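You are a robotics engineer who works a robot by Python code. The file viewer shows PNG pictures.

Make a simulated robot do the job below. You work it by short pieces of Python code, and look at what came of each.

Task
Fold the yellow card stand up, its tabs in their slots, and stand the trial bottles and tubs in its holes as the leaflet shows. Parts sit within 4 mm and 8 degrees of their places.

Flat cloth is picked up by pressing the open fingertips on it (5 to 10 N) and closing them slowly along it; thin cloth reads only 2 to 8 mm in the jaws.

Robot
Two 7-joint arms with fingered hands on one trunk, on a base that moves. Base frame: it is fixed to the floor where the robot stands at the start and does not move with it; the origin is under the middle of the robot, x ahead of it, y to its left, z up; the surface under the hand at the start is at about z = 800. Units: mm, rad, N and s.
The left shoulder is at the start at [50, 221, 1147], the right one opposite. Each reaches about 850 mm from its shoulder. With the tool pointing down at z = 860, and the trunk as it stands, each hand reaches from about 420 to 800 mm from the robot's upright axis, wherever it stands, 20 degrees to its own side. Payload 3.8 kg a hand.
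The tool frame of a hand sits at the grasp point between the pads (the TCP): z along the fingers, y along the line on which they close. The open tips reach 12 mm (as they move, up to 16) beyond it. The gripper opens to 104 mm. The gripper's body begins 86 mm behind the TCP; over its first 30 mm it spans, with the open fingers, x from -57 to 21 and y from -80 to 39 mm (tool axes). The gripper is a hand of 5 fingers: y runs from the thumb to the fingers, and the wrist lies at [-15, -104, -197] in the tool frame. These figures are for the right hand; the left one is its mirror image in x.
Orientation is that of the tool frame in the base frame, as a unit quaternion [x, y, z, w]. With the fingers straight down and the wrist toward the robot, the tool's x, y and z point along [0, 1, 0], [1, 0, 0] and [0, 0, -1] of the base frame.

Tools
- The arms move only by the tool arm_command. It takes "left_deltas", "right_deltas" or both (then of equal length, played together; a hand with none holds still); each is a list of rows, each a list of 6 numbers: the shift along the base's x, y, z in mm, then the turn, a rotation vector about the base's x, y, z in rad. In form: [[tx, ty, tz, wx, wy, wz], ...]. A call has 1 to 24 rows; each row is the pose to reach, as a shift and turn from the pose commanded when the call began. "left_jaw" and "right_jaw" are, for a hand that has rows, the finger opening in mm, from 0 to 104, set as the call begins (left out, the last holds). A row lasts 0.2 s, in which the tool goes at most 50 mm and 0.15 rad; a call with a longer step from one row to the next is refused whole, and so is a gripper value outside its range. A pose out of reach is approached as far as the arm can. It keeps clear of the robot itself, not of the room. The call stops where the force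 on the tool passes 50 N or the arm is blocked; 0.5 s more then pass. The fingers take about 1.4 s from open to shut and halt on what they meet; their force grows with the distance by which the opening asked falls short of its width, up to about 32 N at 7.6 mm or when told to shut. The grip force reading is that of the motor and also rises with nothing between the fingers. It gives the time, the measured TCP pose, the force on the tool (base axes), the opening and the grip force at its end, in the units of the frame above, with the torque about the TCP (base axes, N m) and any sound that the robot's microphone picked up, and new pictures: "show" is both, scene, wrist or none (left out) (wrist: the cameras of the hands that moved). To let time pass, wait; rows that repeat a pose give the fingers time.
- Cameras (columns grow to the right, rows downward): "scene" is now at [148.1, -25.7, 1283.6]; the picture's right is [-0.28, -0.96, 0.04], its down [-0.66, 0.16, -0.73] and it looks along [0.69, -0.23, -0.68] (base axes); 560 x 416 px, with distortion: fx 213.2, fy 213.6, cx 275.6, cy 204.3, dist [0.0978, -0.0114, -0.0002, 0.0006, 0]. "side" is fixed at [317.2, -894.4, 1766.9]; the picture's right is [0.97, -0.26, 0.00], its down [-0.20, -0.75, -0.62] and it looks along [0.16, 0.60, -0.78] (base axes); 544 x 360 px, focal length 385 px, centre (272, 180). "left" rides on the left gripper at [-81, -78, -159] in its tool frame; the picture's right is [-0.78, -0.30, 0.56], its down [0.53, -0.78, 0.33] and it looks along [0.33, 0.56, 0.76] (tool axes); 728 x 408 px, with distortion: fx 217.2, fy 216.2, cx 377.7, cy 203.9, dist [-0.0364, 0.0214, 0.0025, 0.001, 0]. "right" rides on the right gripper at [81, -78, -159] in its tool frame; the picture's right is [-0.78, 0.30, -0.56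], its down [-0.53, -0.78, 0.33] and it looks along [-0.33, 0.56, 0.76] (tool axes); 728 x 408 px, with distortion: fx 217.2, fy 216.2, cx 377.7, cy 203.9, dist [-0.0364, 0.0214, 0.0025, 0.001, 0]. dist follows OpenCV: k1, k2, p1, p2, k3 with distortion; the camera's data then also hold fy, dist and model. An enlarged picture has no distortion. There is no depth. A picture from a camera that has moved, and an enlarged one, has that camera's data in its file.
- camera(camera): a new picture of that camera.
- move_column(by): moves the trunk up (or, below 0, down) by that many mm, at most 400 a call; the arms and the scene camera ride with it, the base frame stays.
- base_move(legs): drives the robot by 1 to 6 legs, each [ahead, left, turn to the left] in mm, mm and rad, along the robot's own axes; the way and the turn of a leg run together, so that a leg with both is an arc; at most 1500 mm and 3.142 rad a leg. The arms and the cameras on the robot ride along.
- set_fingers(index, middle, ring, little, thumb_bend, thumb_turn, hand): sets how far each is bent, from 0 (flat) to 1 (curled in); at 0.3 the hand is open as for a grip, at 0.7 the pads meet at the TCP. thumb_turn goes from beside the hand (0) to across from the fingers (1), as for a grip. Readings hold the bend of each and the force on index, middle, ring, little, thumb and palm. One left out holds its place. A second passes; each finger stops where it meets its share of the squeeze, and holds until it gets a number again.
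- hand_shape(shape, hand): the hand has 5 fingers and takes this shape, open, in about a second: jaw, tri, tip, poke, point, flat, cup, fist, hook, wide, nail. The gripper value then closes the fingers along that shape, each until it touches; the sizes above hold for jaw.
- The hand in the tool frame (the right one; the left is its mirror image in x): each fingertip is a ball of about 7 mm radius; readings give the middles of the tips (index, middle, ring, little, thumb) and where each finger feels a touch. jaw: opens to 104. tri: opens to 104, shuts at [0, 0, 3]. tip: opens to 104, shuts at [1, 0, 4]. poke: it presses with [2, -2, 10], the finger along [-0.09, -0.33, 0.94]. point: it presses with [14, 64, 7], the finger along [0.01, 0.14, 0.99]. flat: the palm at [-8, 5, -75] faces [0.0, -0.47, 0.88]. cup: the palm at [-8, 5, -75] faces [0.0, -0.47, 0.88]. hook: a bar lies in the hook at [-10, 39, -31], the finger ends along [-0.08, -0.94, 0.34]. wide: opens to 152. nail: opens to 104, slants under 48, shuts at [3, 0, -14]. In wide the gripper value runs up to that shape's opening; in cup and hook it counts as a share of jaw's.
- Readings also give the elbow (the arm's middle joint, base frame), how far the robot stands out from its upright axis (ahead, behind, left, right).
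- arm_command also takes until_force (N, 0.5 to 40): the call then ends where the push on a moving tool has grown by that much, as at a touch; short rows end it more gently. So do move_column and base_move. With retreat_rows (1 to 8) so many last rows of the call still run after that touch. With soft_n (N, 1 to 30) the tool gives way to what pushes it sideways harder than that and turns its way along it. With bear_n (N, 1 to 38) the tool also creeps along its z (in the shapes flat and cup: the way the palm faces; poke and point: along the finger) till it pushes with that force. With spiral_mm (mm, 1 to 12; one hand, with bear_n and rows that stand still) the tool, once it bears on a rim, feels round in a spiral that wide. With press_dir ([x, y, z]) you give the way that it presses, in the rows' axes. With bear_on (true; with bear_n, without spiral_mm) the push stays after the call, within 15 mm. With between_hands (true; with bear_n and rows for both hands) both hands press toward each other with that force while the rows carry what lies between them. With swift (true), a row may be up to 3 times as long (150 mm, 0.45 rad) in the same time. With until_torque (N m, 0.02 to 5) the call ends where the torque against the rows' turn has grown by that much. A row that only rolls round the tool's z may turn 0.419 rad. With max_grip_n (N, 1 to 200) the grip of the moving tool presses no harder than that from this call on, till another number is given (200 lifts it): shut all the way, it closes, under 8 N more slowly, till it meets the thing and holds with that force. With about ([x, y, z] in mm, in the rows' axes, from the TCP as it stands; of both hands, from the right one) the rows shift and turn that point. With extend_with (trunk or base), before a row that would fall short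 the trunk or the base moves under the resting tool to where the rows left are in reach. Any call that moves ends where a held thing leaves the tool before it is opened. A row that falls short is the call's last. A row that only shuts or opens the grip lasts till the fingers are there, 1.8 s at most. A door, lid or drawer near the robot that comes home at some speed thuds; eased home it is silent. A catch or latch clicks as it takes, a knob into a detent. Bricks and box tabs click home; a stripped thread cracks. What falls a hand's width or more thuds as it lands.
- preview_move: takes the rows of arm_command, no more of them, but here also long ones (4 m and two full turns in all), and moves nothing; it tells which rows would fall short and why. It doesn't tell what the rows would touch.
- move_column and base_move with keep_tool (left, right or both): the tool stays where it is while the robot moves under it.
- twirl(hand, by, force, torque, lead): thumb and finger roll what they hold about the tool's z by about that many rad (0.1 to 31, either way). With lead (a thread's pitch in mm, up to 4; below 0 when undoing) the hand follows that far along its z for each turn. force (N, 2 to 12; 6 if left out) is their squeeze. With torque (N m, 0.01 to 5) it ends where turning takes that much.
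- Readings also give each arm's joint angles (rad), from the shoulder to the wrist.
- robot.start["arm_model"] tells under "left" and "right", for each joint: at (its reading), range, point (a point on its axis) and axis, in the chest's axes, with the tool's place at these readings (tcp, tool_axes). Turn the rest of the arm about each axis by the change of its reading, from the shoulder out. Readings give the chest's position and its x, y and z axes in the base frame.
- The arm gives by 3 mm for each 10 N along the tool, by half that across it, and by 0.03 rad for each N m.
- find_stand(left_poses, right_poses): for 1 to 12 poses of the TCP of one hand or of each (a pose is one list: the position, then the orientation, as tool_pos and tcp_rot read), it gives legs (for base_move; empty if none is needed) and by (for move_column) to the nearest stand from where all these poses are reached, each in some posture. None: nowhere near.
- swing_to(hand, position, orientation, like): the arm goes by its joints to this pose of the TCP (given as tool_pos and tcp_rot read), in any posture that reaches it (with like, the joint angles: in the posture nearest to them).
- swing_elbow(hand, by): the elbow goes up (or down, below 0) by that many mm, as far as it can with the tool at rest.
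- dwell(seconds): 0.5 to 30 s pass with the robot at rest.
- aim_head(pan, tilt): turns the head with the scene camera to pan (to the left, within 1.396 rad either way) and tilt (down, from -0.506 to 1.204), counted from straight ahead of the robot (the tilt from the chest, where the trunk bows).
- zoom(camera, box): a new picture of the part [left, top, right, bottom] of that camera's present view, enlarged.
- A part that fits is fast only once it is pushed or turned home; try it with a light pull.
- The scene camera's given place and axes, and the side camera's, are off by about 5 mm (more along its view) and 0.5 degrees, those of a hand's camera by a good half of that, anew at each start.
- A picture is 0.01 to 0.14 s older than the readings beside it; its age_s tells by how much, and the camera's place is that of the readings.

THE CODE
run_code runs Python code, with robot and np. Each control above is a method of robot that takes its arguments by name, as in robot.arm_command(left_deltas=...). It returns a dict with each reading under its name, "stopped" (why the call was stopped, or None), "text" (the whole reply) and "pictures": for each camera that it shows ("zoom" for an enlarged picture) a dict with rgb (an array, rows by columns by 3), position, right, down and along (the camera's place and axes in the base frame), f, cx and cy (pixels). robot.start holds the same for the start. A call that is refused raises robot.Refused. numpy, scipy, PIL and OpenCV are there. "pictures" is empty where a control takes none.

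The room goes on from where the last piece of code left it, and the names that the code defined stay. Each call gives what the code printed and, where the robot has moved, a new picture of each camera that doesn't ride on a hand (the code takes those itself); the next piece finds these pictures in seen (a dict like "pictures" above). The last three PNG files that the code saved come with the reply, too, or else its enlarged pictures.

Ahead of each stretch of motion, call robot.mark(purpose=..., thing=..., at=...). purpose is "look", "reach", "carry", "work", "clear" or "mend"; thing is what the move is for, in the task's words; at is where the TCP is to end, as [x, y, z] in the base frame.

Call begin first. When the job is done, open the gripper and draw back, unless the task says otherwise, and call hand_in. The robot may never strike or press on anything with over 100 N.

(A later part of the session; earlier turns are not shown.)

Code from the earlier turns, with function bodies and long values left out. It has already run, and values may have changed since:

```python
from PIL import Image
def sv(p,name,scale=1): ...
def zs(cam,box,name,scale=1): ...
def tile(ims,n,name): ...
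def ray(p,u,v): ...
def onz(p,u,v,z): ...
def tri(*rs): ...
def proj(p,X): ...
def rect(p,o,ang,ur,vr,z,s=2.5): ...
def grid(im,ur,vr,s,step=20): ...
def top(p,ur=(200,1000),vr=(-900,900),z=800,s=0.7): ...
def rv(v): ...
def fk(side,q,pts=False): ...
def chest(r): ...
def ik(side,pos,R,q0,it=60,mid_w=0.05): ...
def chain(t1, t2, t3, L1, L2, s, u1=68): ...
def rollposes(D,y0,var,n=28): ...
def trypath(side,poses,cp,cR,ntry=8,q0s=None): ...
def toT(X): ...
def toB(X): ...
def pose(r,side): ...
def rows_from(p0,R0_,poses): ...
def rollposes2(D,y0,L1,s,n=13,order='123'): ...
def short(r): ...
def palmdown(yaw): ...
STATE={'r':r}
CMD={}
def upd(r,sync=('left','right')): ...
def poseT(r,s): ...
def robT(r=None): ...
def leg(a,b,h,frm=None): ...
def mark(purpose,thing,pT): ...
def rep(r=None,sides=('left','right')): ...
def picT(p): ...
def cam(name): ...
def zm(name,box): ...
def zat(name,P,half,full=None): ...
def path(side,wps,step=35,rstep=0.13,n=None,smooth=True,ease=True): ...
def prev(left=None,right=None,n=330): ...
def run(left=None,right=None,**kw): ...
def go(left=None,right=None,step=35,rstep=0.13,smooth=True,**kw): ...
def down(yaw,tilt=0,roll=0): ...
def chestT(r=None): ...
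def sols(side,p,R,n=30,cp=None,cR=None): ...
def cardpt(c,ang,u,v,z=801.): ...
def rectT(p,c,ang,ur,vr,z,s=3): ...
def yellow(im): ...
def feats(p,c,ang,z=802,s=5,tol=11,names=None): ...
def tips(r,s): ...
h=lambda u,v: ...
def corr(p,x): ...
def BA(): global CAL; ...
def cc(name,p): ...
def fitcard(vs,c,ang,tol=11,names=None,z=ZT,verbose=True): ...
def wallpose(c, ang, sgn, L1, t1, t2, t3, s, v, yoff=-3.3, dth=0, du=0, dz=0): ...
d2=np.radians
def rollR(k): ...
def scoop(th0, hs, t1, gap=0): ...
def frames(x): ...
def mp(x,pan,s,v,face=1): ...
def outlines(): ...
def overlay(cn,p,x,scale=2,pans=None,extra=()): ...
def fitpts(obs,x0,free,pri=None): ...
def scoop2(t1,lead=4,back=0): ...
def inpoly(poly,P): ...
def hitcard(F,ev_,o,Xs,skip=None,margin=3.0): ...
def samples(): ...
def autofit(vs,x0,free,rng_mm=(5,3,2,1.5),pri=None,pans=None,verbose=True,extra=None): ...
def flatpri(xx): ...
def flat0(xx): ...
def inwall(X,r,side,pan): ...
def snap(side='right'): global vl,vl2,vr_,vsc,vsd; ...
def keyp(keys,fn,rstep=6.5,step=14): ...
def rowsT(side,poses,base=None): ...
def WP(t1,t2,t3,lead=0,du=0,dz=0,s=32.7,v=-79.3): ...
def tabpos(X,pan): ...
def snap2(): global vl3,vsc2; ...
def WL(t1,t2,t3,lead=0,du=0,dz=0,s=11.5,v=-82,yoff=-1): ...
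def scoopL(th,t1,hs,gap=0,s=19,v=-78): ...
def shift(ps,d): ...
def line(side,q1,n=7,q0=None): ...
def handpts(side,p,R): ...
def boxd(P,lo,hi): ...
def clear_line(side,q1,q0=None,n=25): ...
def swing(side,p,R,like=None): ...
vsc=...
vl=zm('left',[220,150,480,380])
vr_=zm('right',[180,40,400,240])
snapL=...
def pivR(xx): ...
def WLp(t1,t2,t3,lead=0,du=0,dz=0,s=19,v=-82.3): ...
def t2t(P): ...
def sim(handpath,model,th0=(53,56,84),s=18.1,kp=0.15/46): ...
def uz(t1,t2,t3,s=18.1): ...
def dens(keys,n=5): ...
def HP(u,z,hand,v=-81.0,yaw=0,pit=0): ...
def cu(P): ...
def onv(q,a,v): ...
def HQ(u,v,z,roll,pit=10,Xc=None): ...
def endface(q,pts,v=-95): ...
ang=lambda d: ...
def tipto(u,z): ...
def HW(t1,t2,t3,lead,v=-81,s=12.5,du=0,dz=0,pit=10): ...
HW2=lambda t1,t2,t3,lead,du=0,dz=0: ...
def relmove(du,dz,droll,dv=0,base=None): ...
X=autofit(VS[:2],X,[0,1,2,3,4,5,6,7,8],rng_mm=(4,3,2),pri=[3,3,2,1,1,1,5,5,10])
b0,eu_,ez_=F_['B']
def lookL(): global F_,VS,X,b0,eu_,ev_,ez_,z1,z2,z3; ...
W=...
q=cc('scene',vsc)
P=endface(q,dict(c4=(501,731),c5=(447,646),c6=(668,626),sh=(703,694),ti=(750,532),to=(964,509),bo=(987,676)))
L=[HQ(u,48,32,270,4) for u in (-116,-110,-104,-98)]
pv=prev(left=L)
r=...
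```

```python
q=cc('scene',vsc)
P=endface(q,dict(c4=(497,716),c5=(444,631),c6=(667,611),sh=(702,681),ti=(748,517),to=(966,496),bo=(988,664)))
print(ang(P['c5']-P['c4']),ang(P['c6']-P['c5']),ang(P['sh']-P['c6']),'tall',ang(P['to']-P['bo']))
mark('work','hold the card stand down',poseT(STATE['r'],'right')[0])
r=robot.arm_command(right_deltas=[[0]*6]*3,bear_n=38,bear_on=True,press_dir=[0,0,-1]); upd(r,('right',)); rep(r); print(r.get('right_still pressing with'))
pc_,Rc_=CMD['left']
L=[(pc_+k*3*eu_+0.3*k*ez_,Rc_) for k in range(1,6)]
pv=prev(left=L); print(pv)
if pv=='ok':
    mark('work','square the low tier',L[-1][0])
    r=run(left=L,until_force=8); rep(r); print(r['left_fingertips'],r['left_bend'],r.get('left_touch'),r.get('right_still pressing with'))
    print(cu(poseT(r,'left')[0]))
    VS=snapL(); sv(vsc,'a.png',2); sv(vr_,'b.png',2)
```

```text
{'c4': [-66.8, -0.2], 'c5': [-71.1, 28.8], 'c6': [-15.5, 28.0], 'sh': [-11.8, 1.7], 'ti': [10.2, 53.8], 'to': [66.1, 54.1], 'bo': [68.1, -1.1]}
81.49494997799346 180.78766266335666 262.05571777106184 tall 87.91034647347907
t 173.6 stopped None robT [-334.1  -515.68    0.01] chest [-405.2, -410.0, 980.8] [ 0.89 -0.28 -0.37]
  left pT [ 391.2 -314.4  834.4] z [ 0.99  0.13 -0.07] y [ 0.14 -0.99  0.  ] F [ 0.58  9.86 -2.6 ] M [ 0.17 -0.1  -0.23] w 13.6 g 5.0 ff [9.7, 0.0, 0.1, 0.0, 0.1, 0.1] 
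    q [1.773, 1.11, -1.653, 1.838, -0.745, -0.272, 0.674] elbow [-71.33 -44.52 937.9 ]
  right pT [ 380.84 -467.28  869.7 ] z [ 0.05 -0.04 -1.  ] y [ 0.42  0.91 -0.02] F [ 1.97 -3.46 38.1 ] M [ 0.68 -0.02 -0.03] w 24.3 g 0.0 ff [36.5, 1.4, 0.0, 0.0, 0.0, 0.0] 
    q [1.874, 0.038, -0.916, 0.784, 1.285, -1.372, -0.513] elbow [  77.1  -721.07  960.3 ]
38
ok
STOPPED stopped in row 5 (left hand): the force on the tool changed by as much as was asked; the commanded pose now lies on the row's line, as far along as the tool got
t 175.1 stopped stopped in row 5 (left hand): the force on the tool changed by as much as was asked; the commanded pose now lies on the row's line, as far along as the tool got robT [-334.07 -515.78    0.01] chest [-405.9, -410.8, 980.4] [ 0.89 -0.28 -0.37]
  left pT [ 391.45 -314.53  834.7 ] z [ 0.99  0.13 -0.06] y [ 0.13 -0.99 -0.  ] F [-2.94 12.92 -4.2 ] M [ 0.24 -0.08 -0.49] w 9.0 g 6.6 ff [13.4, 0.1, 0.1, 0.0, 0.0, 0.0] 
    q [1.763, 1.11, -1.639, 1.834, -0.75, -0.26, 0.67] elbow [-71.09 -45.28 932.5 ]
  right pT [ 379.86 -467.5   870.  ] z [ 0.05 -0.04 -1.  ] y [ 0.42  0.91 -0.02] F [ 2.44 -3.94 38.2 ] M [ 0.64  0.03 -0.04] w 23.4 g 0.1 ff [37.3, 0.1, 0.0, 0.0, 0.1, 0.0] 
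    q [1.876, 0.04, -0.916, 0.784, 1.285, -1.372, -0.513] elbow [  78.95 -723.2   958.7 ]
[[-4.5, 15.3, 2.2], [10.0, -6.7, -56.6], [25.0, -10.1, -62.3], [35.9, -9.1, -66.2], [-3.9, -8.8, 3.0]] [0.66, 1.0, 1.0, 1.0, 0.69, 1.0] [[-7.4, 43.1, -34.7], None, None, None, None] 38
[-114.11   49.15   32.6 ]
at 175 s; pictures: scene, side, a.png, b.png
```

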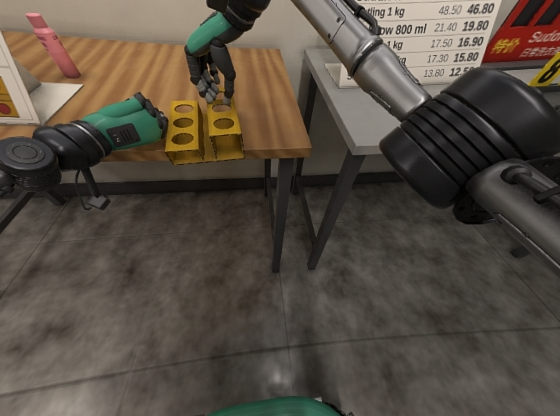

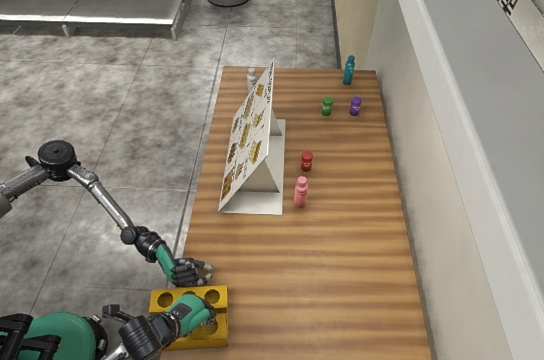

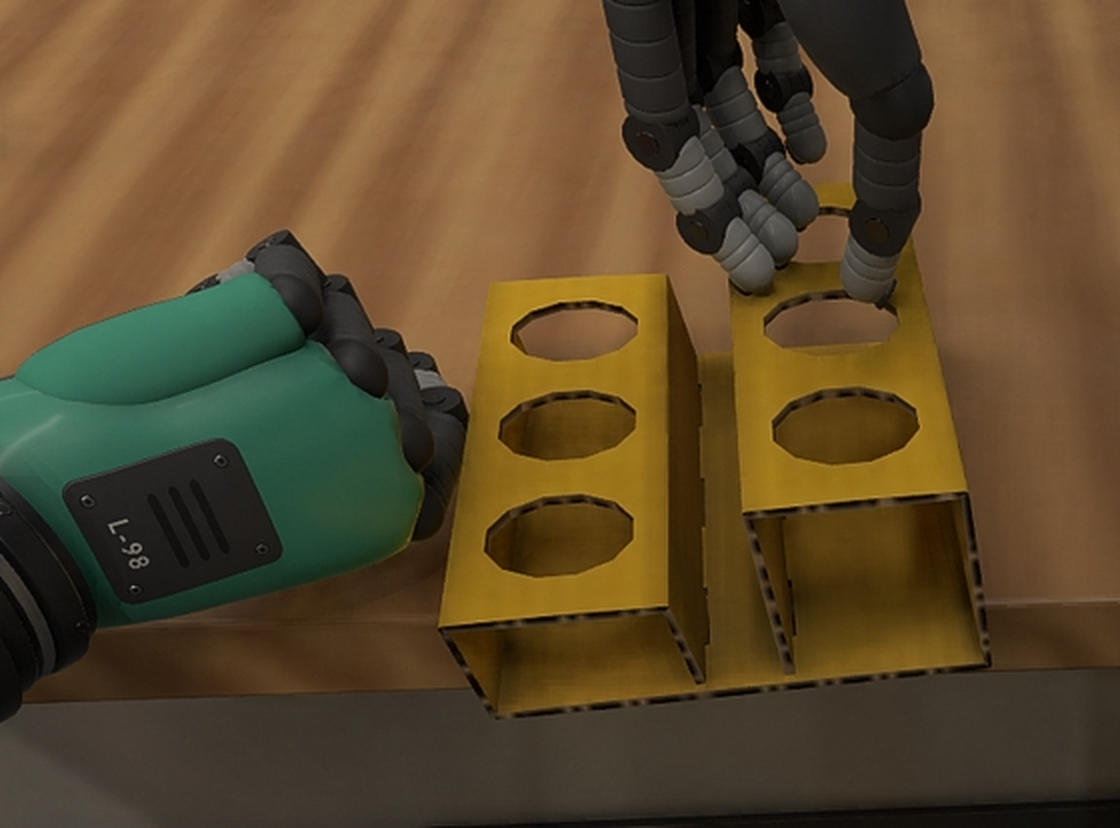

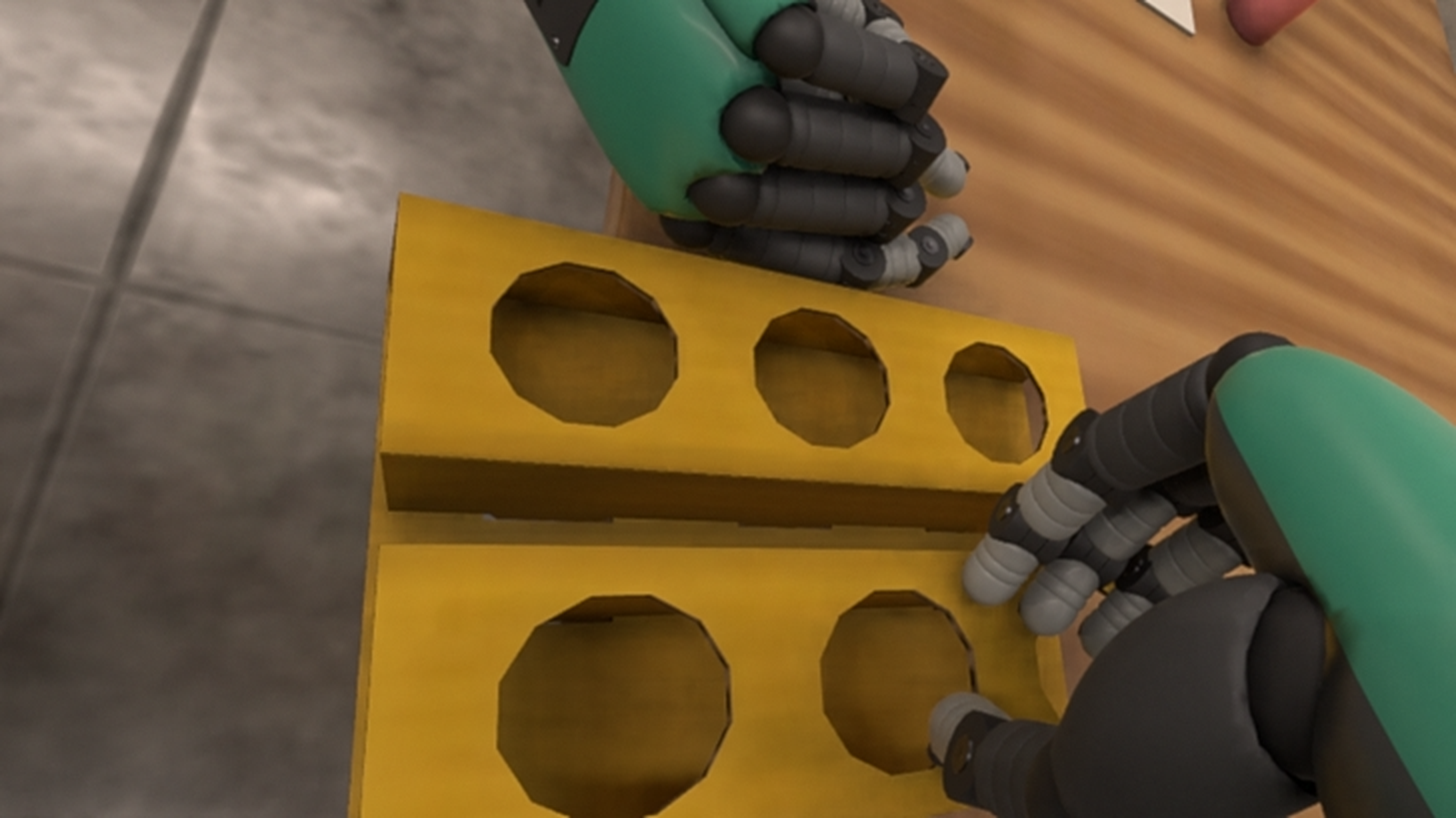

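```python
CMD['left']=poseT(STATE['r'],'left')
X[6:9]=[81.5,99.3,81.2]
def HI(u,v,z,roll,pit=10,tip=np.array([-7,14,2.5])):
    p,R=HQ(u,v,z,roll,0); R=R@rv([0,-d2(pit),0]); return p-R@tip,R
W=[HQ(-130,35,34,270,4),HQ(-131,-30,34,270,4),HQ(-130,-97,33,270,5),HQ(-105,-122,30,271,7),HQ(-50,-124,25,273,9),HI(-4.5,-118,15,275),HI(-4.5,-106,14,275)]
L=path('left',W,step=30)
pv=prev(left=L+[HI(-4.5,-80,13,275)]); print(len(L),pv)
print([cu(p+R@np.array([-7,18,4])).round(0).tolist() for p,R in L])
if pv=='ok':
    mark('mend','inner wall of the low tier',HI(-4.5,-80,13,275)[0])
    r=run(left=L)
    r=robot.set_fingers(hand='left',index=0.66,thumb_bend=0.68,thumb_turn=1.0); STATE['r']=r
    rep(r); print(r['left_fingertips'],r['left_bend'],r.get('left_touch'),r.get('right_still pressing with'))
    VS=snapL()
    X=autofit(VS[:2],X,[0,1,2,3,4,5,6,7,8],rng_mm=(4,3,2),pri=[3,3,2,1,1,1,1,1,1]); X[9:11]=0
    F_,ev_=frames(X); b0,eu_,ez_=F_['B']
    inwall(X,STATE['r'],'left','L3'); print([cu(P).round(1) for P in tips(STATE['r'],'left')[[0,4]]])
    Image.fromarray(overlay('scene',vsc,X)).save('o_scene.png'); Image.fromarray(overlay('right',vr_,X,extra=tips(r,'left')[[0,4]])).save('o_right.png'); Image.fromarray(overlay('left',vl,X)).save('o_left.png')
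```

```text
10 ok
[[-113.0, 32.0, 27.0], [-113.0, 3.0, 27.0], [-113.0, -27.0, 27.0], [-114.0, -57.0, 27.0], [-113.0, -86.0, 26.0], [-101.0, -111.0, 24.0], [-75.0, -120.0, 21.0], [-46.0, -121.0, 18.0], [-13.0, -121.0, 16.0], [-1.0, -105.0, 13.0]]
  off left [-1.5  -6.21 -0.62] 0.011798139460713123
t 179.8 stopped None robT [-334.1  -515.68    0.01] chest [-406.9, -409.8, 982.8] [ 0.89 -0.28 -0.37]
  left pT [ 246.3  -435.08  824.2 ] z [ 0.97  0.14 -0.18] y [ 0.13 -0.99 -0.08] F [ 0.41 -0.6   0.3 ] M [0.   0.   0.03] w 8.3 g 0.1 ff [0.1, 0.0, 0.0, 0.0, 0.0, 0.0] 
    q [1.855, 1.052, -1.785, 2.37, -0.15, -0.806, 0.105] elbow [-56.41 -53.87 943.9 ]
  right pT [ 379.45 -466.26  869.5 ] z [ 0.06 -0.04 -1.  ] y [ 0.42  0.91 -0.01] F [ 3.89 -0.31 36.5 ] M [ 0.58 -0.26  0.04] w 23.5 g 0.0 ff [20.3, 16.6, 0.0, 0.0, 0.0, 0.0] 
    q [1.868, 0.038, -0.92, 0.785, 1.279, -1.363, -0.517] elbow [  75.75 -719.82  960.4 ]
[[-6.3, 12.1, 2.9], [10.0, -6.7, -56.6], [25.0, -10.1, -62.3], [35.9, -9.1, -66.2], [1.1, -10.8, 2.8]] [0.66, 1.0, 1.0, 1.0, 0.68, 1.0] None 38
{'scene:B': (8, 0.61), 'scene:T2': (28, 0.39), 'scene:L1': (26, 0.92), 'scene:L2': (32, 0.78), 'scene:L3': (3, 0.36), 'right:B': (7, 0.36), 'right:T3': (1, 0.0), 'right:L1': (17, 1.09), 'right:L2': (37, 0.47)} shifts [ 0.3   0.78  0.27 -0.74]
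fit [ 358.22 -434.64  -83.18   90.97   89.66   90.99   81.76  100.15   79.5     0.      0.      0.  ]
s,v,n of TCP,index,middle,ring,little,thumb
 [[6.1, -111.2, -2.4], [15.4, -109.3, -12.7], [-14.6, -165.2, -0.9], [-30.8, -168.2, -1.1], [-41.7, -170.0, -4.7], [3.1, -108.3, 8.0]] tilt 12.953435420729425 0.6015238693605449
[array([  -1.3, -109.3,   14.5]), array([ -23.6, -108.3,   23.5])]
at 180 s; pictures: scene, side, o_scene.png, o_right.png, o_left.png
```

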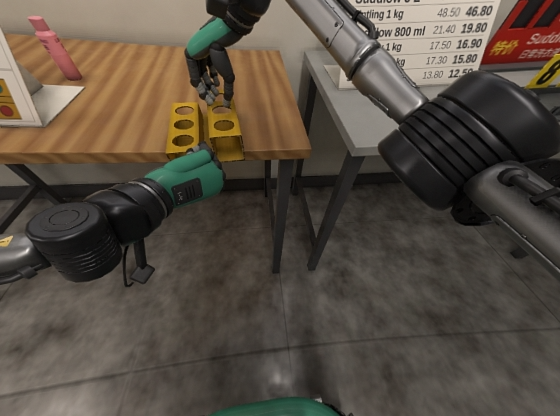

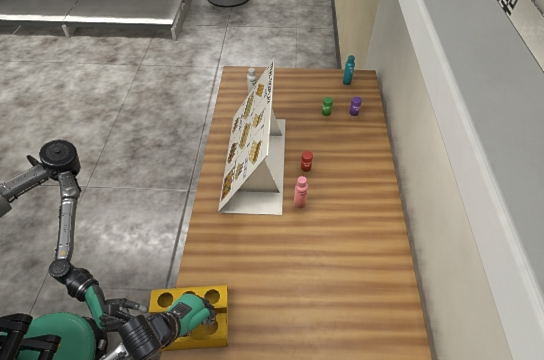

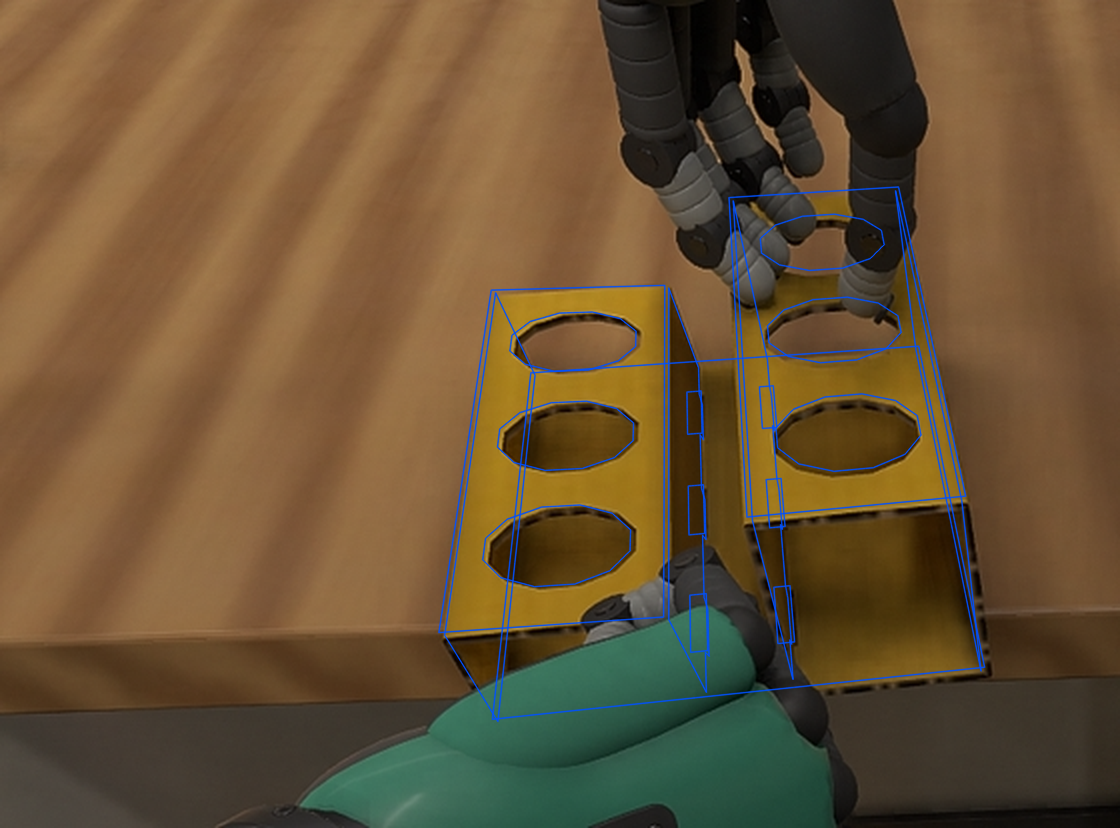

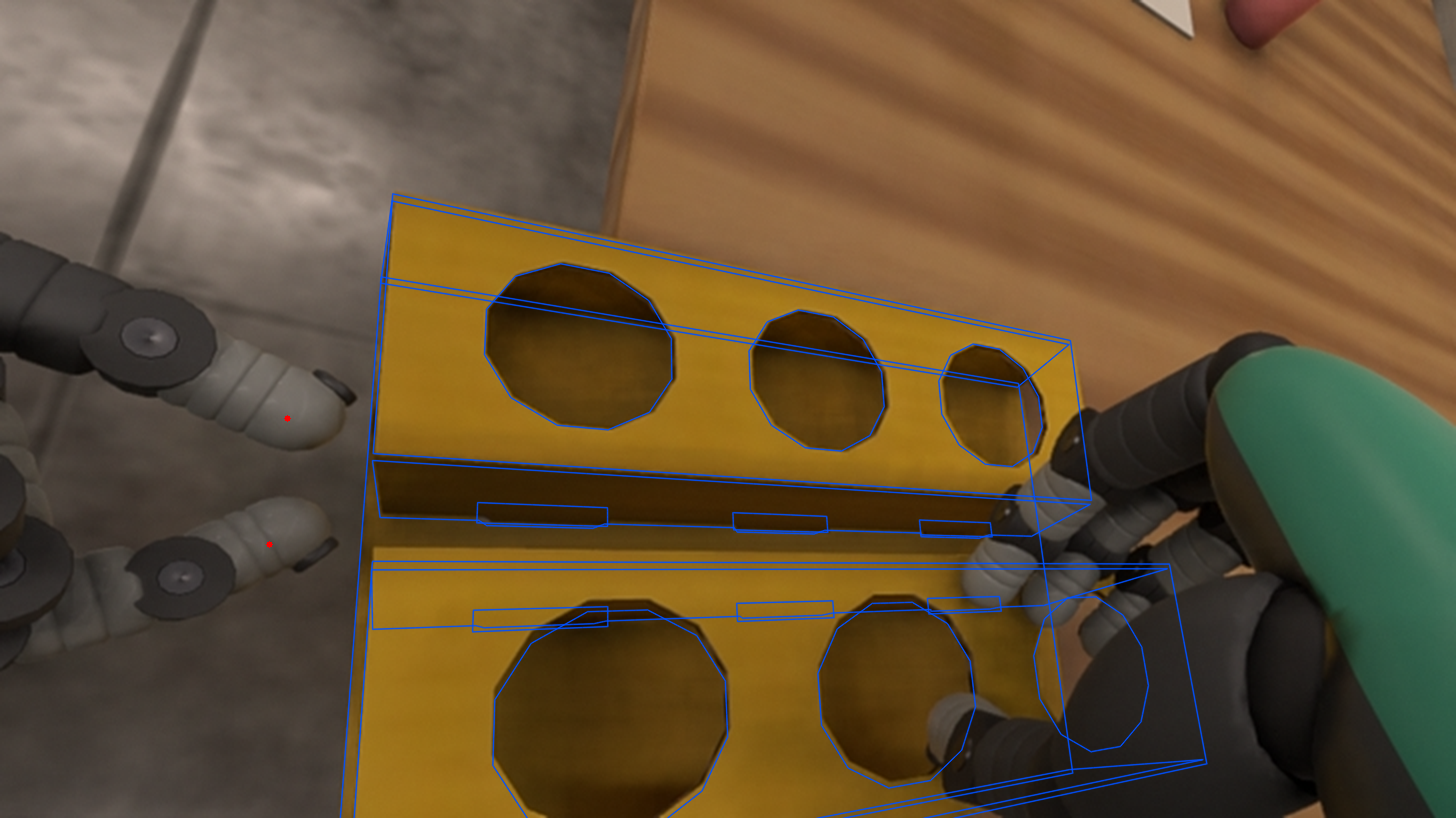

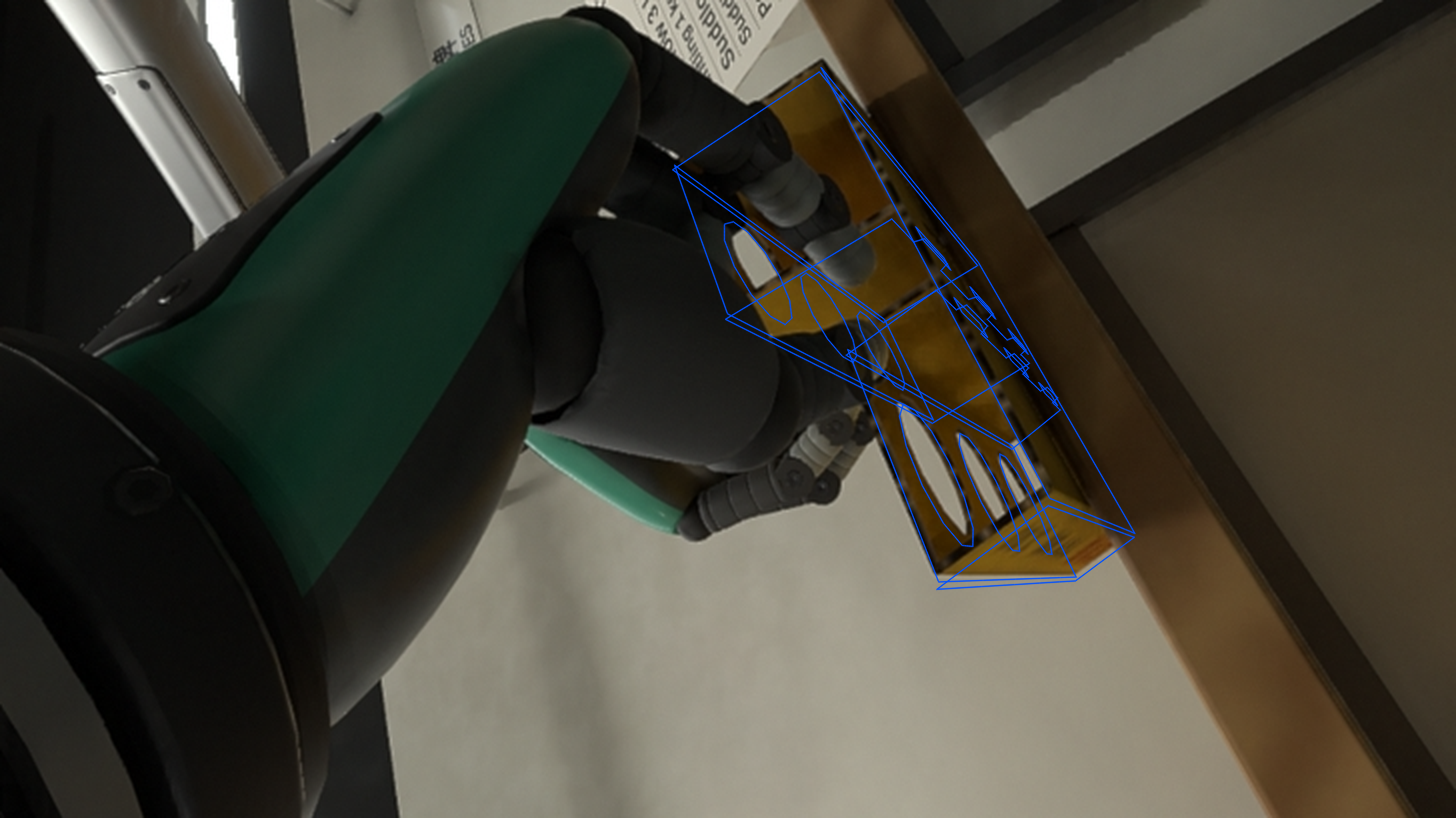

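```python
CMD['left']=poseT(STATE['r'],'left')
ti=np.array(STATE['r']['left_fingertips'][0])
L=path('left',[HI(-3.8,-102,16,260,8,ti),HI(-4.0,-92,16,259,8,ti),HI(-4.2,-80.5,16,259,8,ti)],step=8,rstep=0.12)
pv=prev(left=L); print(len(L),pv)
print([(cu(p+R@ti).round(0).tolist(),cu(p+R@np.array([1.1,-10.8,2.8])).round(0).tolist()) for p,R in L])
if pv=='ok':
    mark('reach','inner wall of the low tier',L[-1][0])
    r=run(left=L,until_force=5); rep(r,('left',)); print(r['left_fingertips'],r['left_bend'],r.get('left_touch'))
    inwall(X,STATE['r'],'left','L3'); print([cu(P).round(1) for P in tips(STATE['r'],'left')[[0,4]]])
    z1=zat('right',b0-12*eu_-80*ev_+15*ez_,50); z3=zat('left',b0-20*eu_-95*ev_+12*ez_,70)
```

```text
5 ok
[([-3.0, -107.0, 15.0], [-26.0, -106.0, 21.0]), ([-4.0, -103.0, 16.0], [-27.0, -102.0, 20.0]), ([-4.0, -96.0, 16.0], [-28.0, -95.0, 19.0]), ([-4.0, -88.0, 16.0], [-28.0, -87.0, 19.0]), ([-4.0, -80.0, 16.0], [-28.0, -80.0, 19.0])]
t 181.7 stopped None robT [-334.19 -515.71    0.01] chest [-406.8, -411.4, 980.3] [ 0.89 -0.28 -0.37]
  left pT [ 273.87 -427.39  824.4 ] z [ 0.99  0.09 -0.14] y [ 0.12 -0.98  0.18] F [-3.71  2.68  1.6 ] M [-0.01  0.02 -0.15] w 7.2 g 4.2 ff [7.6, 0.1, 0.0, 0.0, 0.3, 0.0] 
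    q [1.672, 1.072, -1.688, 2.253, -0.572, -0.696, 0.536] elbow [-66.27 -52.02 916.  ]
[[-5.4, 10.4, 3.1], [10.0, -6.7, -56.6], [25.0, -10.1, -62.3], [35.9, -9.1, -66.2], [1.1, -10.8, 2.8]] [0.68, 1.0, 1.0, 1.0, 0.68, 1.0] [[-8.0, 27.6, -9.4], None, None, None, None]
s,v,n of TCP,index,middle,ring,little,thumb
 [[5.3, -82.9, 1.9], [10.7, -80.6, -8.7], [-12.2, -137.6, 9.2], [-27.7, -141.1, 13.2], [-39.1, -143.5, 12.5], [5.0, -80.0, 12.7]] tilt -1.9930146629521526 -0.003362939906952188
[array([ -5.9, -80.6,  18.5]), array([-28., -80.,  21.])]
at 182 s; pictures: scene, side, 863_zoom.png, 865_zoom.png
```

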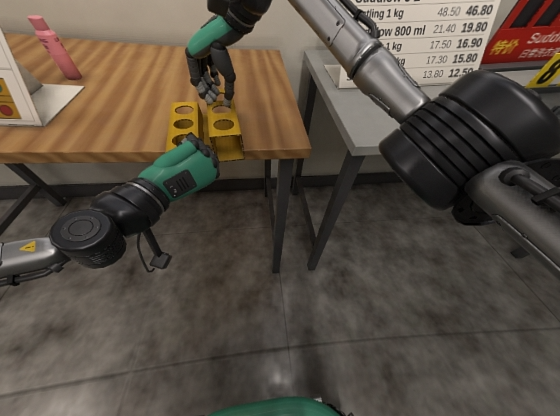

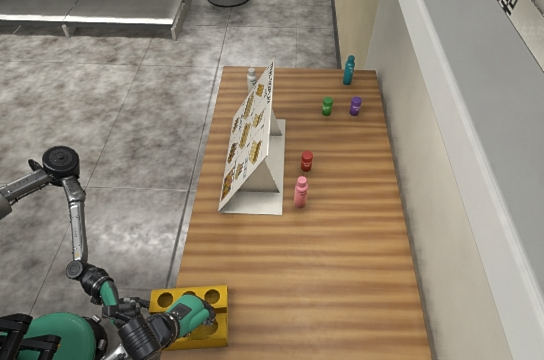

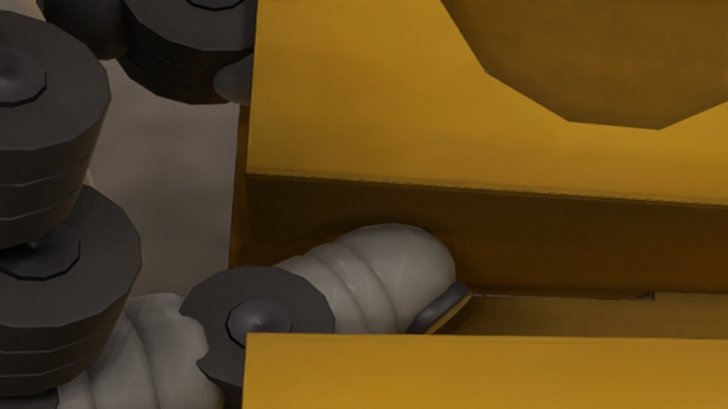

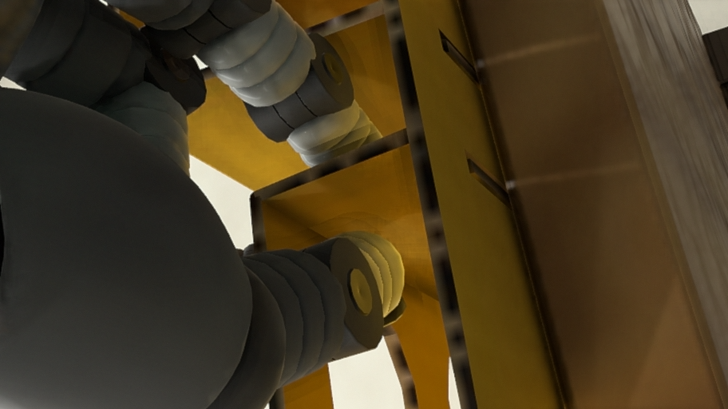

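```python
pc_,Rc_=CMD['left']
r=run(left=[(pc_-4.5*ez_-1*eu_,Rc_)]); print([cu(P).round(1) for P in tips(STATE['r'],'left')[[0,4]]],r['left_finger forces'])
r=robot.set_fingers(hand='left',index=0.78,thumb_bend=0.79); STATE['r']=r; rep(r); print(r['left_fingertips'],r['left_bend'],r.get('left_touch'))
inwall(X,STATE['r'],'left','L3'); print([cu(P).round(1) for P in tips(STATE['r'],'left')[[0,4]]])
z1=zat('right',b0-12*eu_-80*ev_+15*ez_,50); z3=zat('left',b0-20*eu_-95*ev_+12*ez_,70)
```

```text
[array([ -4. , -78.6,  15.7]), array([-29.1, -79.8,  17.5])] [5.3, 0.0, 0.0, 0.0, 0.0, 0.0]
t 183.6 stopped None robT [-334.07 -515.78    0.01] chest [-406.4, -411.4, 981.5] [ 0.89 -0.28 -0.37]
  left pT [ 275.34 -425.44  820.3 ] z [ 0.99  0.1  -0.14] y [ 0.12 -0.97  0.19] F [0.74 2.24 1.6 ] M [-0.05 -0.04 -0.03] w 0.0 g 13.6 ff [12.7, 0.0, 0.1, 0.0, 14.5, 0.0] 
    q [1.66, 1.072, -1.686, 2.244, -0.59, -0.695, 0.546] elbow [-65.88 -51.58 917.1 ]
  right pT [ 377.9  -466.98  869.2 ] z [ 0.05 -0.04 -1.  ] y [ 0.42  0.91 -0.01] F [ 1.6  -1.37 38.1 ] M [ 0.71 -0.02 -0.05] w 23.6 g 0.1 ff [38.3, 1.1, 0.1, 0.1, 0.2, 0.0] 
    q [1.869, 0.04, -0.916, 0.787, 1.283, -1.37, -0.511] elbow [  77.95 -724.68  958.8 ]
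[[-7.2, 10.8, 3.9], [10.0, -6.7, -56.6], [25.0, -10.1, -62.3], [35.9, -9.1, -66.2], [-2.5, -0.9, -1.6]] [0.67, 1.0, 1.0, 1.0, 0.7, 1.0] [[-6.2, 7.4, 3.9], None, None, None, [-1.8, 4.2, -0.7]]
s,v,n of TCP,index,middle,ring,little,thumb
 [[9.1, -81.2, 4.2], [16.3, -78.3, -6.8], [-8.4, -135.9, 11.3], [-23.9, -139.5, 15.3], [-35.2, -141.9, 14.7], [11.4, -83.1, 5.1]] tilt -2.1339778046100495 0.32677356957141596
[array([ -7. , -78.3,  12.7]), array([-19.4, -83.1,  15.8])]
at 184 s; pictures: scene, side, 870_zoom.png, 872_zoom.png
```

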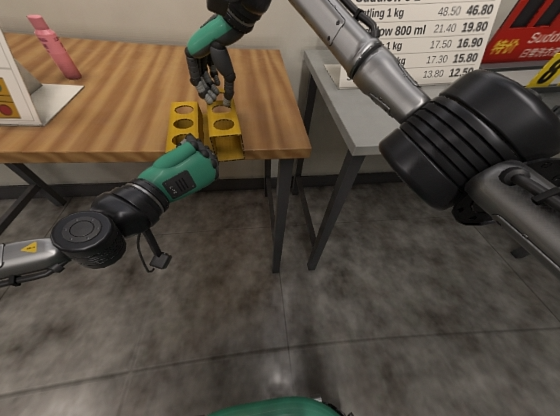

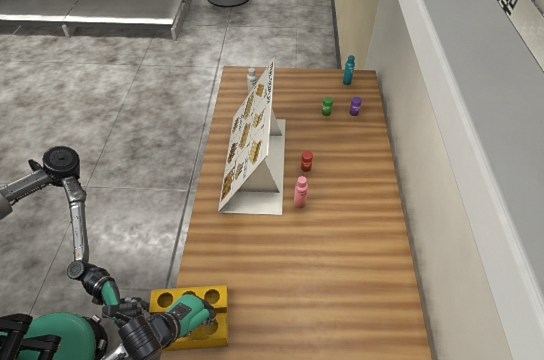

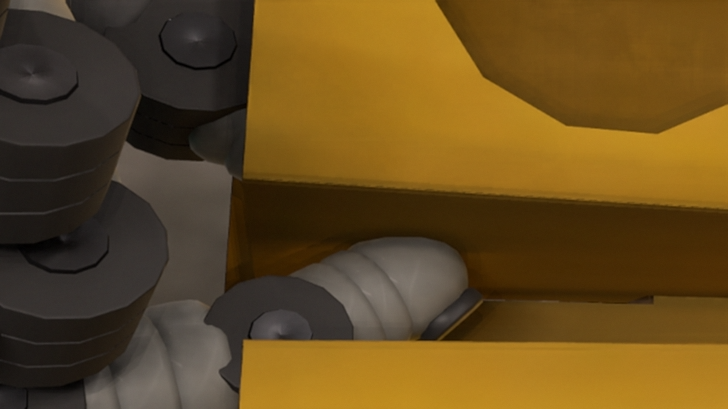

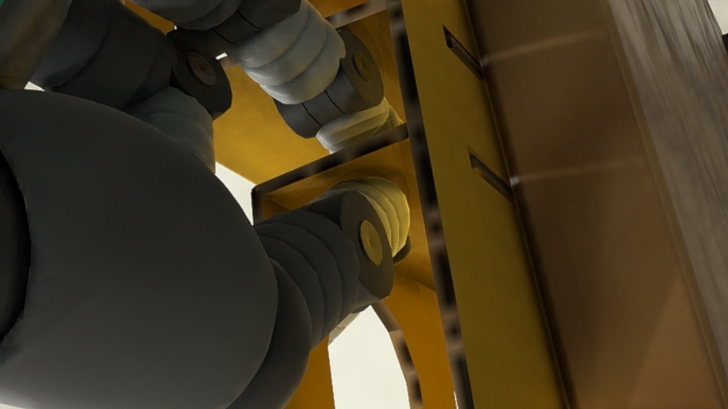

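```python
PC=np.array([-6,5.5,0.5]); CMD['left']=poseT(STATE['r'],'left')
L=[relmove(*k) for k in [(0,0.3,7),(0,0.8,14),(0,2,21),(-0.3,4,27),(-0.7,6.5,32),(-1.2,9,35),(-2,10.5,37)]]
pv=prev(left=L); print(pv)
if pv=='ok':
    mark('mend','low tier tabs',L[-1][0])
    r=run(left=L); rep(r); print(r['left_fingertips'],r['left_bend'],r.get('left_touch'),r.get('right_still pressing with'))
    X[6:9]=[80,95,82]
    lookL(); print([cu(P).round(1) for P in tips(STATE['r'],'left')[[0,4]]])
```

```text
ok
  off left [-2.13 -1.42 -5.94] 0.008589508690982985
t 185.5 stopped None robT [-334.19 -515.71    0.01] chest [-406.6, -411.1, 979.4] [ 0.89 -0.28 -0.37]
  left pT [ 273.48 -429.09  827.8 ] z [ 0.98  0.18 -0.12] y [ 0.11 -0.89 -0.44] F [-0.94  1.59 -9.6 ] M [-0.27 -0.37 -0.06] w 0.0 g 26.5 ff [18.7, 0.0, 0.1, 0.0, 33.7, 0.0] 
    q [2.114, 0.932, -1.925, 2.281, 0.218, -0.857, -0.305] elbow [-28.61 -74.07 985.9 ]
  right pT [ 378.06 -466.82  869.3 ] z [ 0.05 -0.03 -1.  ] y [ 0.42  0.91 -0.01] F [-0.14 -2.15 37.1 ] M [ 0.69  0.02 -0.01] w 23.6 g 0.1 ff [37.1, 0.6, 0.0, 0.0, 0.0, 0.1] 
    q [1.871, 0.04, -0.916, 0.789, 1.285, -1.372, -0.511] elbow [  77.95 -724.68  958.8 ]
[[-6.6, 13.6, 3.6], [10.0, -6.7, -56.6], [25.0, -10.1, -62.3], [35.9, -9.1, -66.2], [-10.2, 1.5, -2.1]] [0.64, 1.0, 1.0, 1.0, 0.71, 0.97] [[-8.5, 11.3, 4.3], None, None, None, [-5.2, -2.2, -8.4]] 38
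{'scene:B': (5, 0.08), 'scene:T2': (27, 0.36), 'scene:L1': (22, 0.33), 'scene:L2': (24, 1.07), 'scene:L3': (3, 0.09), 'right:B': (4, 0.43), 'right:T2': (1, 0.76), 'right:L1': (27, 0.83), 'right:L2': (35, 0.7), 'right:L3': (1, 0.28)} shifts [ 0.28  0.33  0.6  -0.32]
fit [ 357.64 -435.    -82.33   91.16   89.8    90.99   78.79  101.67   77.92    0.      0.      0.  ]
s,v,n of TCP,index,middle,ring,little,thumb
 [[3.3, -82.6, 0.1], [17.2, -80.1, -6.4], [-14.9, -137.4, -4.6], [-29.3, -141.0, -11.3], [-37.7, -143.5, -19.0], [12.0, -86.0, 4.9]] tilt 37.45413600524104 -0.6491250276466649
tab tip u -11.4, above base top -2.5
[array([ -7.9, -80.1,  13.4]), array([-20.1, -86. ,  16.2])]
at 186 s; pictures: scene, side, 881_zoom.png, 883_zoom.png, 885_zoom.png
```

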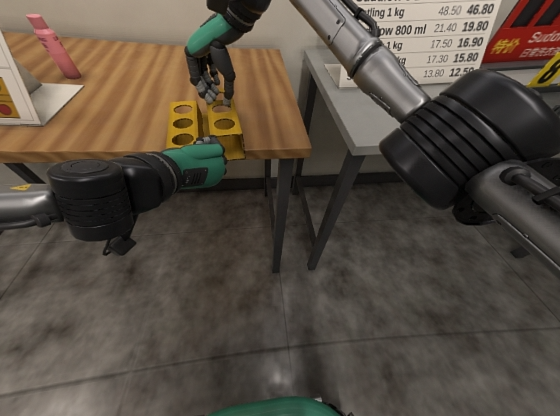

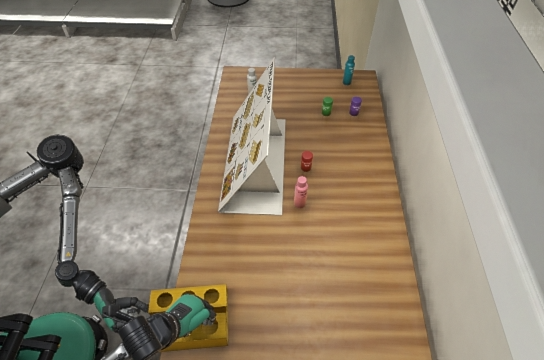

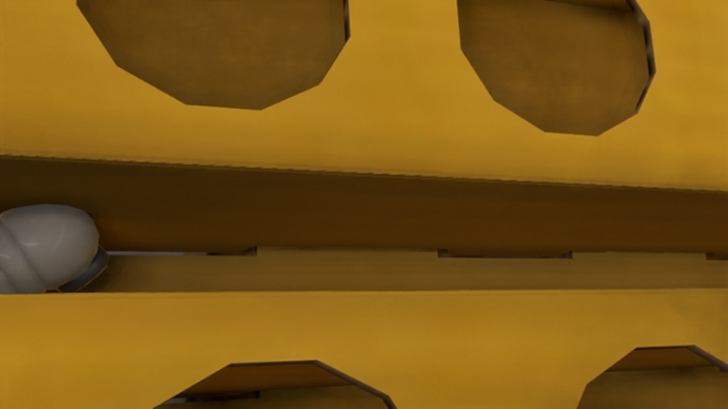

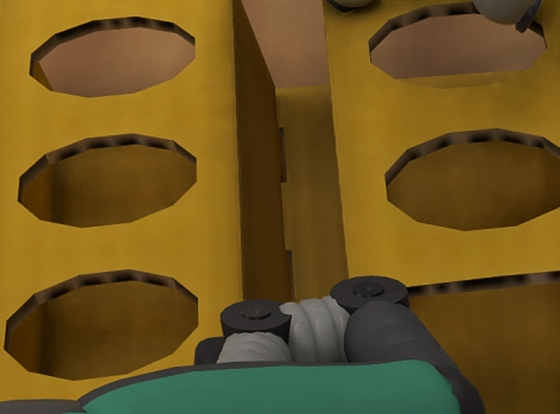

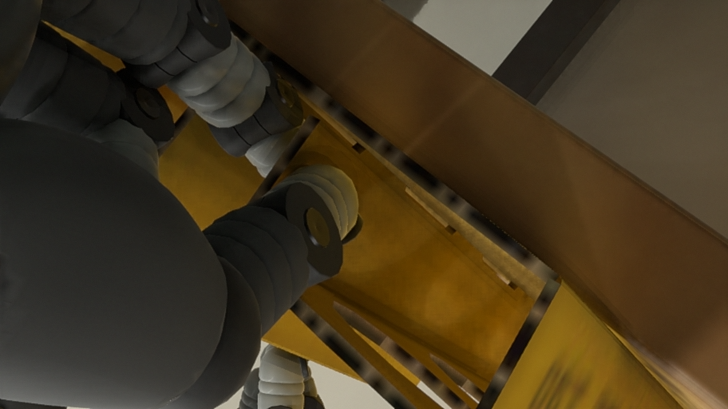

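```python
L=[relmove(0,1.5,0),relmove(0,3,0),relmove(0,4,0)]
mark('mend','low tier tabs',L[-1][0])
r=run(left=L); rep(r); print(r['left_fingertips'],r['left_bend'],r.get('left_touch'),r.get('right_still pressing with'))
lookL(); print([cu(P).round(1) for P in tips(STATE['r'],'left')[[0,4]]])
```

```text
off left [-1.94 -1.99 -3.34] 0.01051199592966598
t 186.7 stopped None robT [-334.1  -515.68    0.01] chest [-407.1, -410.9, 979.6] [ 0.89 -0.28 -0.37]
  left pT [ 273.67 -429.66  834.4 ] z [ 0.98  0.18 -0.12] y [ 0.12 -0.89 -0.43] F [-1.74  3.74 -6.  ] M [-0.37 -0.38 -0.06] w 0.0 g 28.8 ff [19.4, 0.0, 0.0, 0.0, 39.0, 0.0] 
    q [2.124, 0.932, -1.916, 2.285, 0.236, -0.869, -0.311] elbow [-30.85 -73.01 991.2 ]
  right pT [ 377.96 -467.17  869.3 ] z [ 0.05 -0.04 -1.  ] y [ 0.42  0.91 -0.01] F [ 1.87 -4.13 38.3 ] M [ 0.72  0.04 -0.02] w 23.2 g 0.2 ff [38.0, 0.2, 0.0, 0.1, 0.0, 0.0] 
    q [1.869, 0.042, -0.916, 0.787, 1.285, -1.37, -0.513] elbow [  77.95 -724.68  958.8 ]
[[-6.6, 13.6, 3.6], [10.0, -6.7, -56.6], [25.0, -10.1, -62.3], [35.9, -9.1, -66.2], [-10.2, 1.5, -2.1]] [0.65, 1.0, 1.0, 1.0, 0.71, 0.97] [[-8.2, 10.7, 4.2], None, None, None, [-5.1, -2.5, -7.6]] 38
{'scene:B': (6, 0.38), 'scene:T2': (28, 0.53), 'scene:L1': (21, 0.7), 'scene:L2': (28, 1.07), 'scene:L3': (4, 0.16), 'right:B': (7, 0.45), 'right:T2': (3, 0.88), 'right:T3': (1, 0.04), 'right:L1': (22, 1.04), 'right:L2': (33, 0.52), 'right:L3': (6, 0.35)} shifts [ 0.18  0.74  0.82 -0.23]
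fit [ 357.41 -435.74  -82.27   91.73   89.04   90.8    77.62   93.8    87.51    0.      0.      0.  ]
s,v,n of TCP,index,middle,ring,little,thumb
 [[5.6, -82.2, -0.5], [19.4, -79.5, -7.2], [-12.4, -136.9, -5.2], [-27.0, -140.6, -11.8], [-35.5, -143.1, -19.4], [14.4, -85.6, 4.2]] tilt 36.77969153126833 -0.3524207831243375
tab tip u -12.9, above base top 6.1
[array([ -8.1, -79.5,  20.1]), array([-20.2, -85.6,  22.8])]
at 187 s; pictures: scene, side, 893_zoom.png, 895_zoom.png, 897_zoom.png
```

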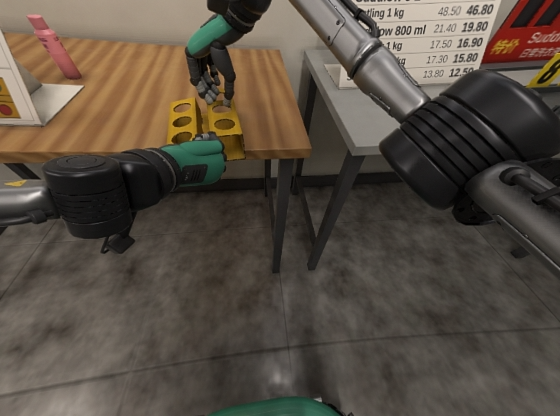

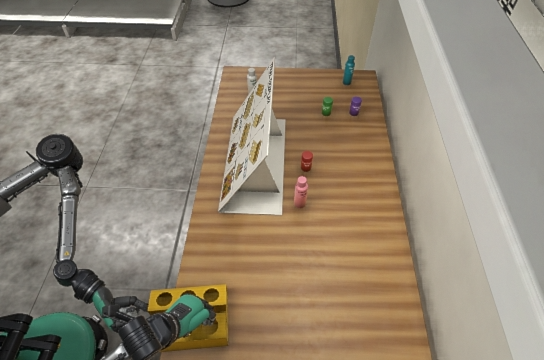

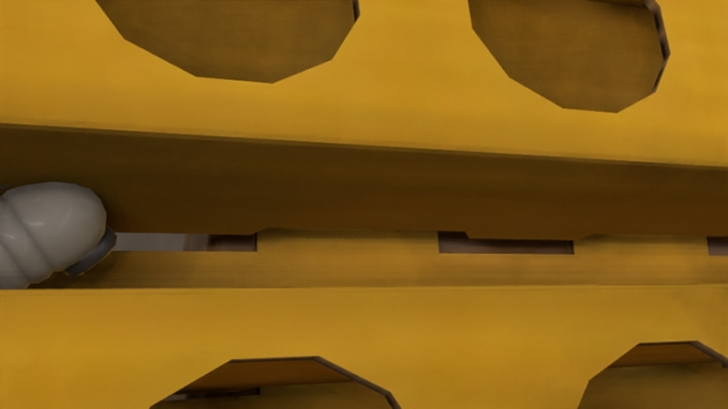

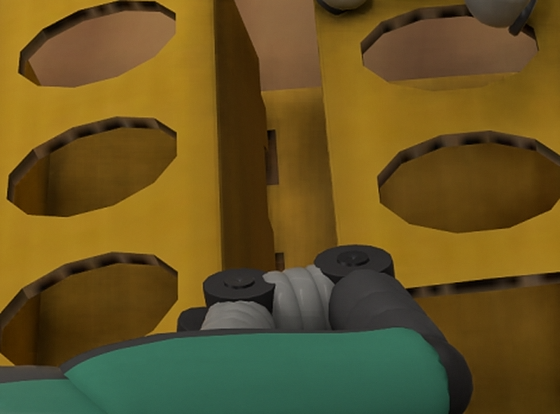

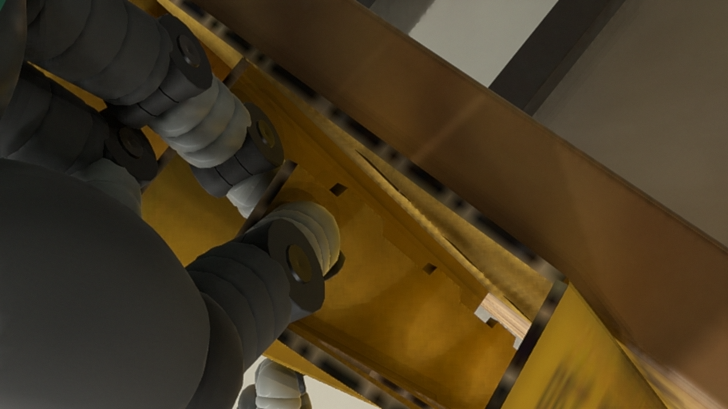

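```python
r=STATE['r']; ft=np.array(r['left_fingertips']); PC=(ft[0]+ft[4])/2
L=[relmove(1.5,-1.2,1.5),relmove(3,-2.5,3),relmove(4.5,-3.5,4.5)]
pv=prev(left=L); print(pv)
if pv=='ok':
    mark('work','square the low tier',L[-1][0])
    r=run(left=L); rep(r); print(r['left_fingertips'],r['left_bend'],r.get('left_touch'),r.get('right_still pressing with'))
    X[6:9]=[82,93,87]
    lookL(); print([cu(P).round(1) for P in tips(STATE['r'],'left')[[0,4]]])
```

```text
ok
t 187.8 stopped None robT [-334.19 -515.71    0.01] chest [-407.6, -412.0, 980.5] [ 0.89 -0.28 -0.37]
  left pT [ 274.68 -434.06  831.4 ] z [ 0.98  0.19 -0.11] y [ 0.11 -0.86 -0.5 ] F [-3.79  4.23 -5.1 ] M [-0.31 -0.42 -0.04] w 0.0 g 29.5 ff [19.5, 0.0, 0.0, 0.0, 40.0, 0.0] 
    q [2.152, 0.883, -1.932, 2.269, 0.3, -0.909, -0.379] elbow [-19.11 -84.86 998.8 ]
  right pT [ 377.83 -468.05  871.9 ] z [ 0.05 -0.03 -1.  ] y [ 0.42  0.91 -0.01] F [ 2.25 -3.37 39.5 ] M [ 0.74 -0.   -0.05] w 20.7 g 0.1 ff [38.7, 0.1, 0.0, 0.0, 0.0, 0.0] 
    q [1.871, 0.04, -0.916, 0.787, 1.285, -1.37, -0.511] elbow [  76.84 -721.89  960.8 ]
[[-6.6, 13.6, 3.6], [10.0, -6.7, -56.6], [25.0, -10.1, -62.3], [35.9, -9.1, -66.2], [-10.2, 1.5, -2.1]] [0.65, 1.0, 1.0, 1.0, 0.72, 0.97] [[-8.2, 10.6, 4.0], None, None, None, [-5.0, -2.3, -6.9]] 38
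{'scene:B': (5, 0.3), 'scene:T2': (32, 0.41), 'scene:L1': (1, 2.15), 'scene:L2': (30, 0.17), 'right:B': (3, 0.56), 'right:T2': (1, 0.63), 'right:L1': (3, 0.41), 'right:L2': (35, 0.17), 'right:L3': (1, 0.93)} shifts [ 1.55  0.69  0.24 -0.84]
fit [ 356.51 -434.91  -81.77   91.69   89.16   90.8    87.41   86.32   89.85    0.      0.      0.  ]
s,v,n of TCP,index,middle,ring,little,thumb
 [[6.9, -80.9, -0.2], [20.6, -78.3, -7.0], [-11.2, -135.7, -4.2], [-25.7, -139.5, -10.7], [-34.2, -142.0, -18.2], [15.7, -84.2, 4.5]] tilt 36.57688867328087 -0.8791933155672632
tab tip u -10.0, above base top 4.2
[array([ -4.3, -78.3,  16.4]), array([-16.2, -84.2,  20. ])]
at 188 s; pictures: scene, side, 906_zoom.png, 908_zoom.png, 910_zoom.png
```

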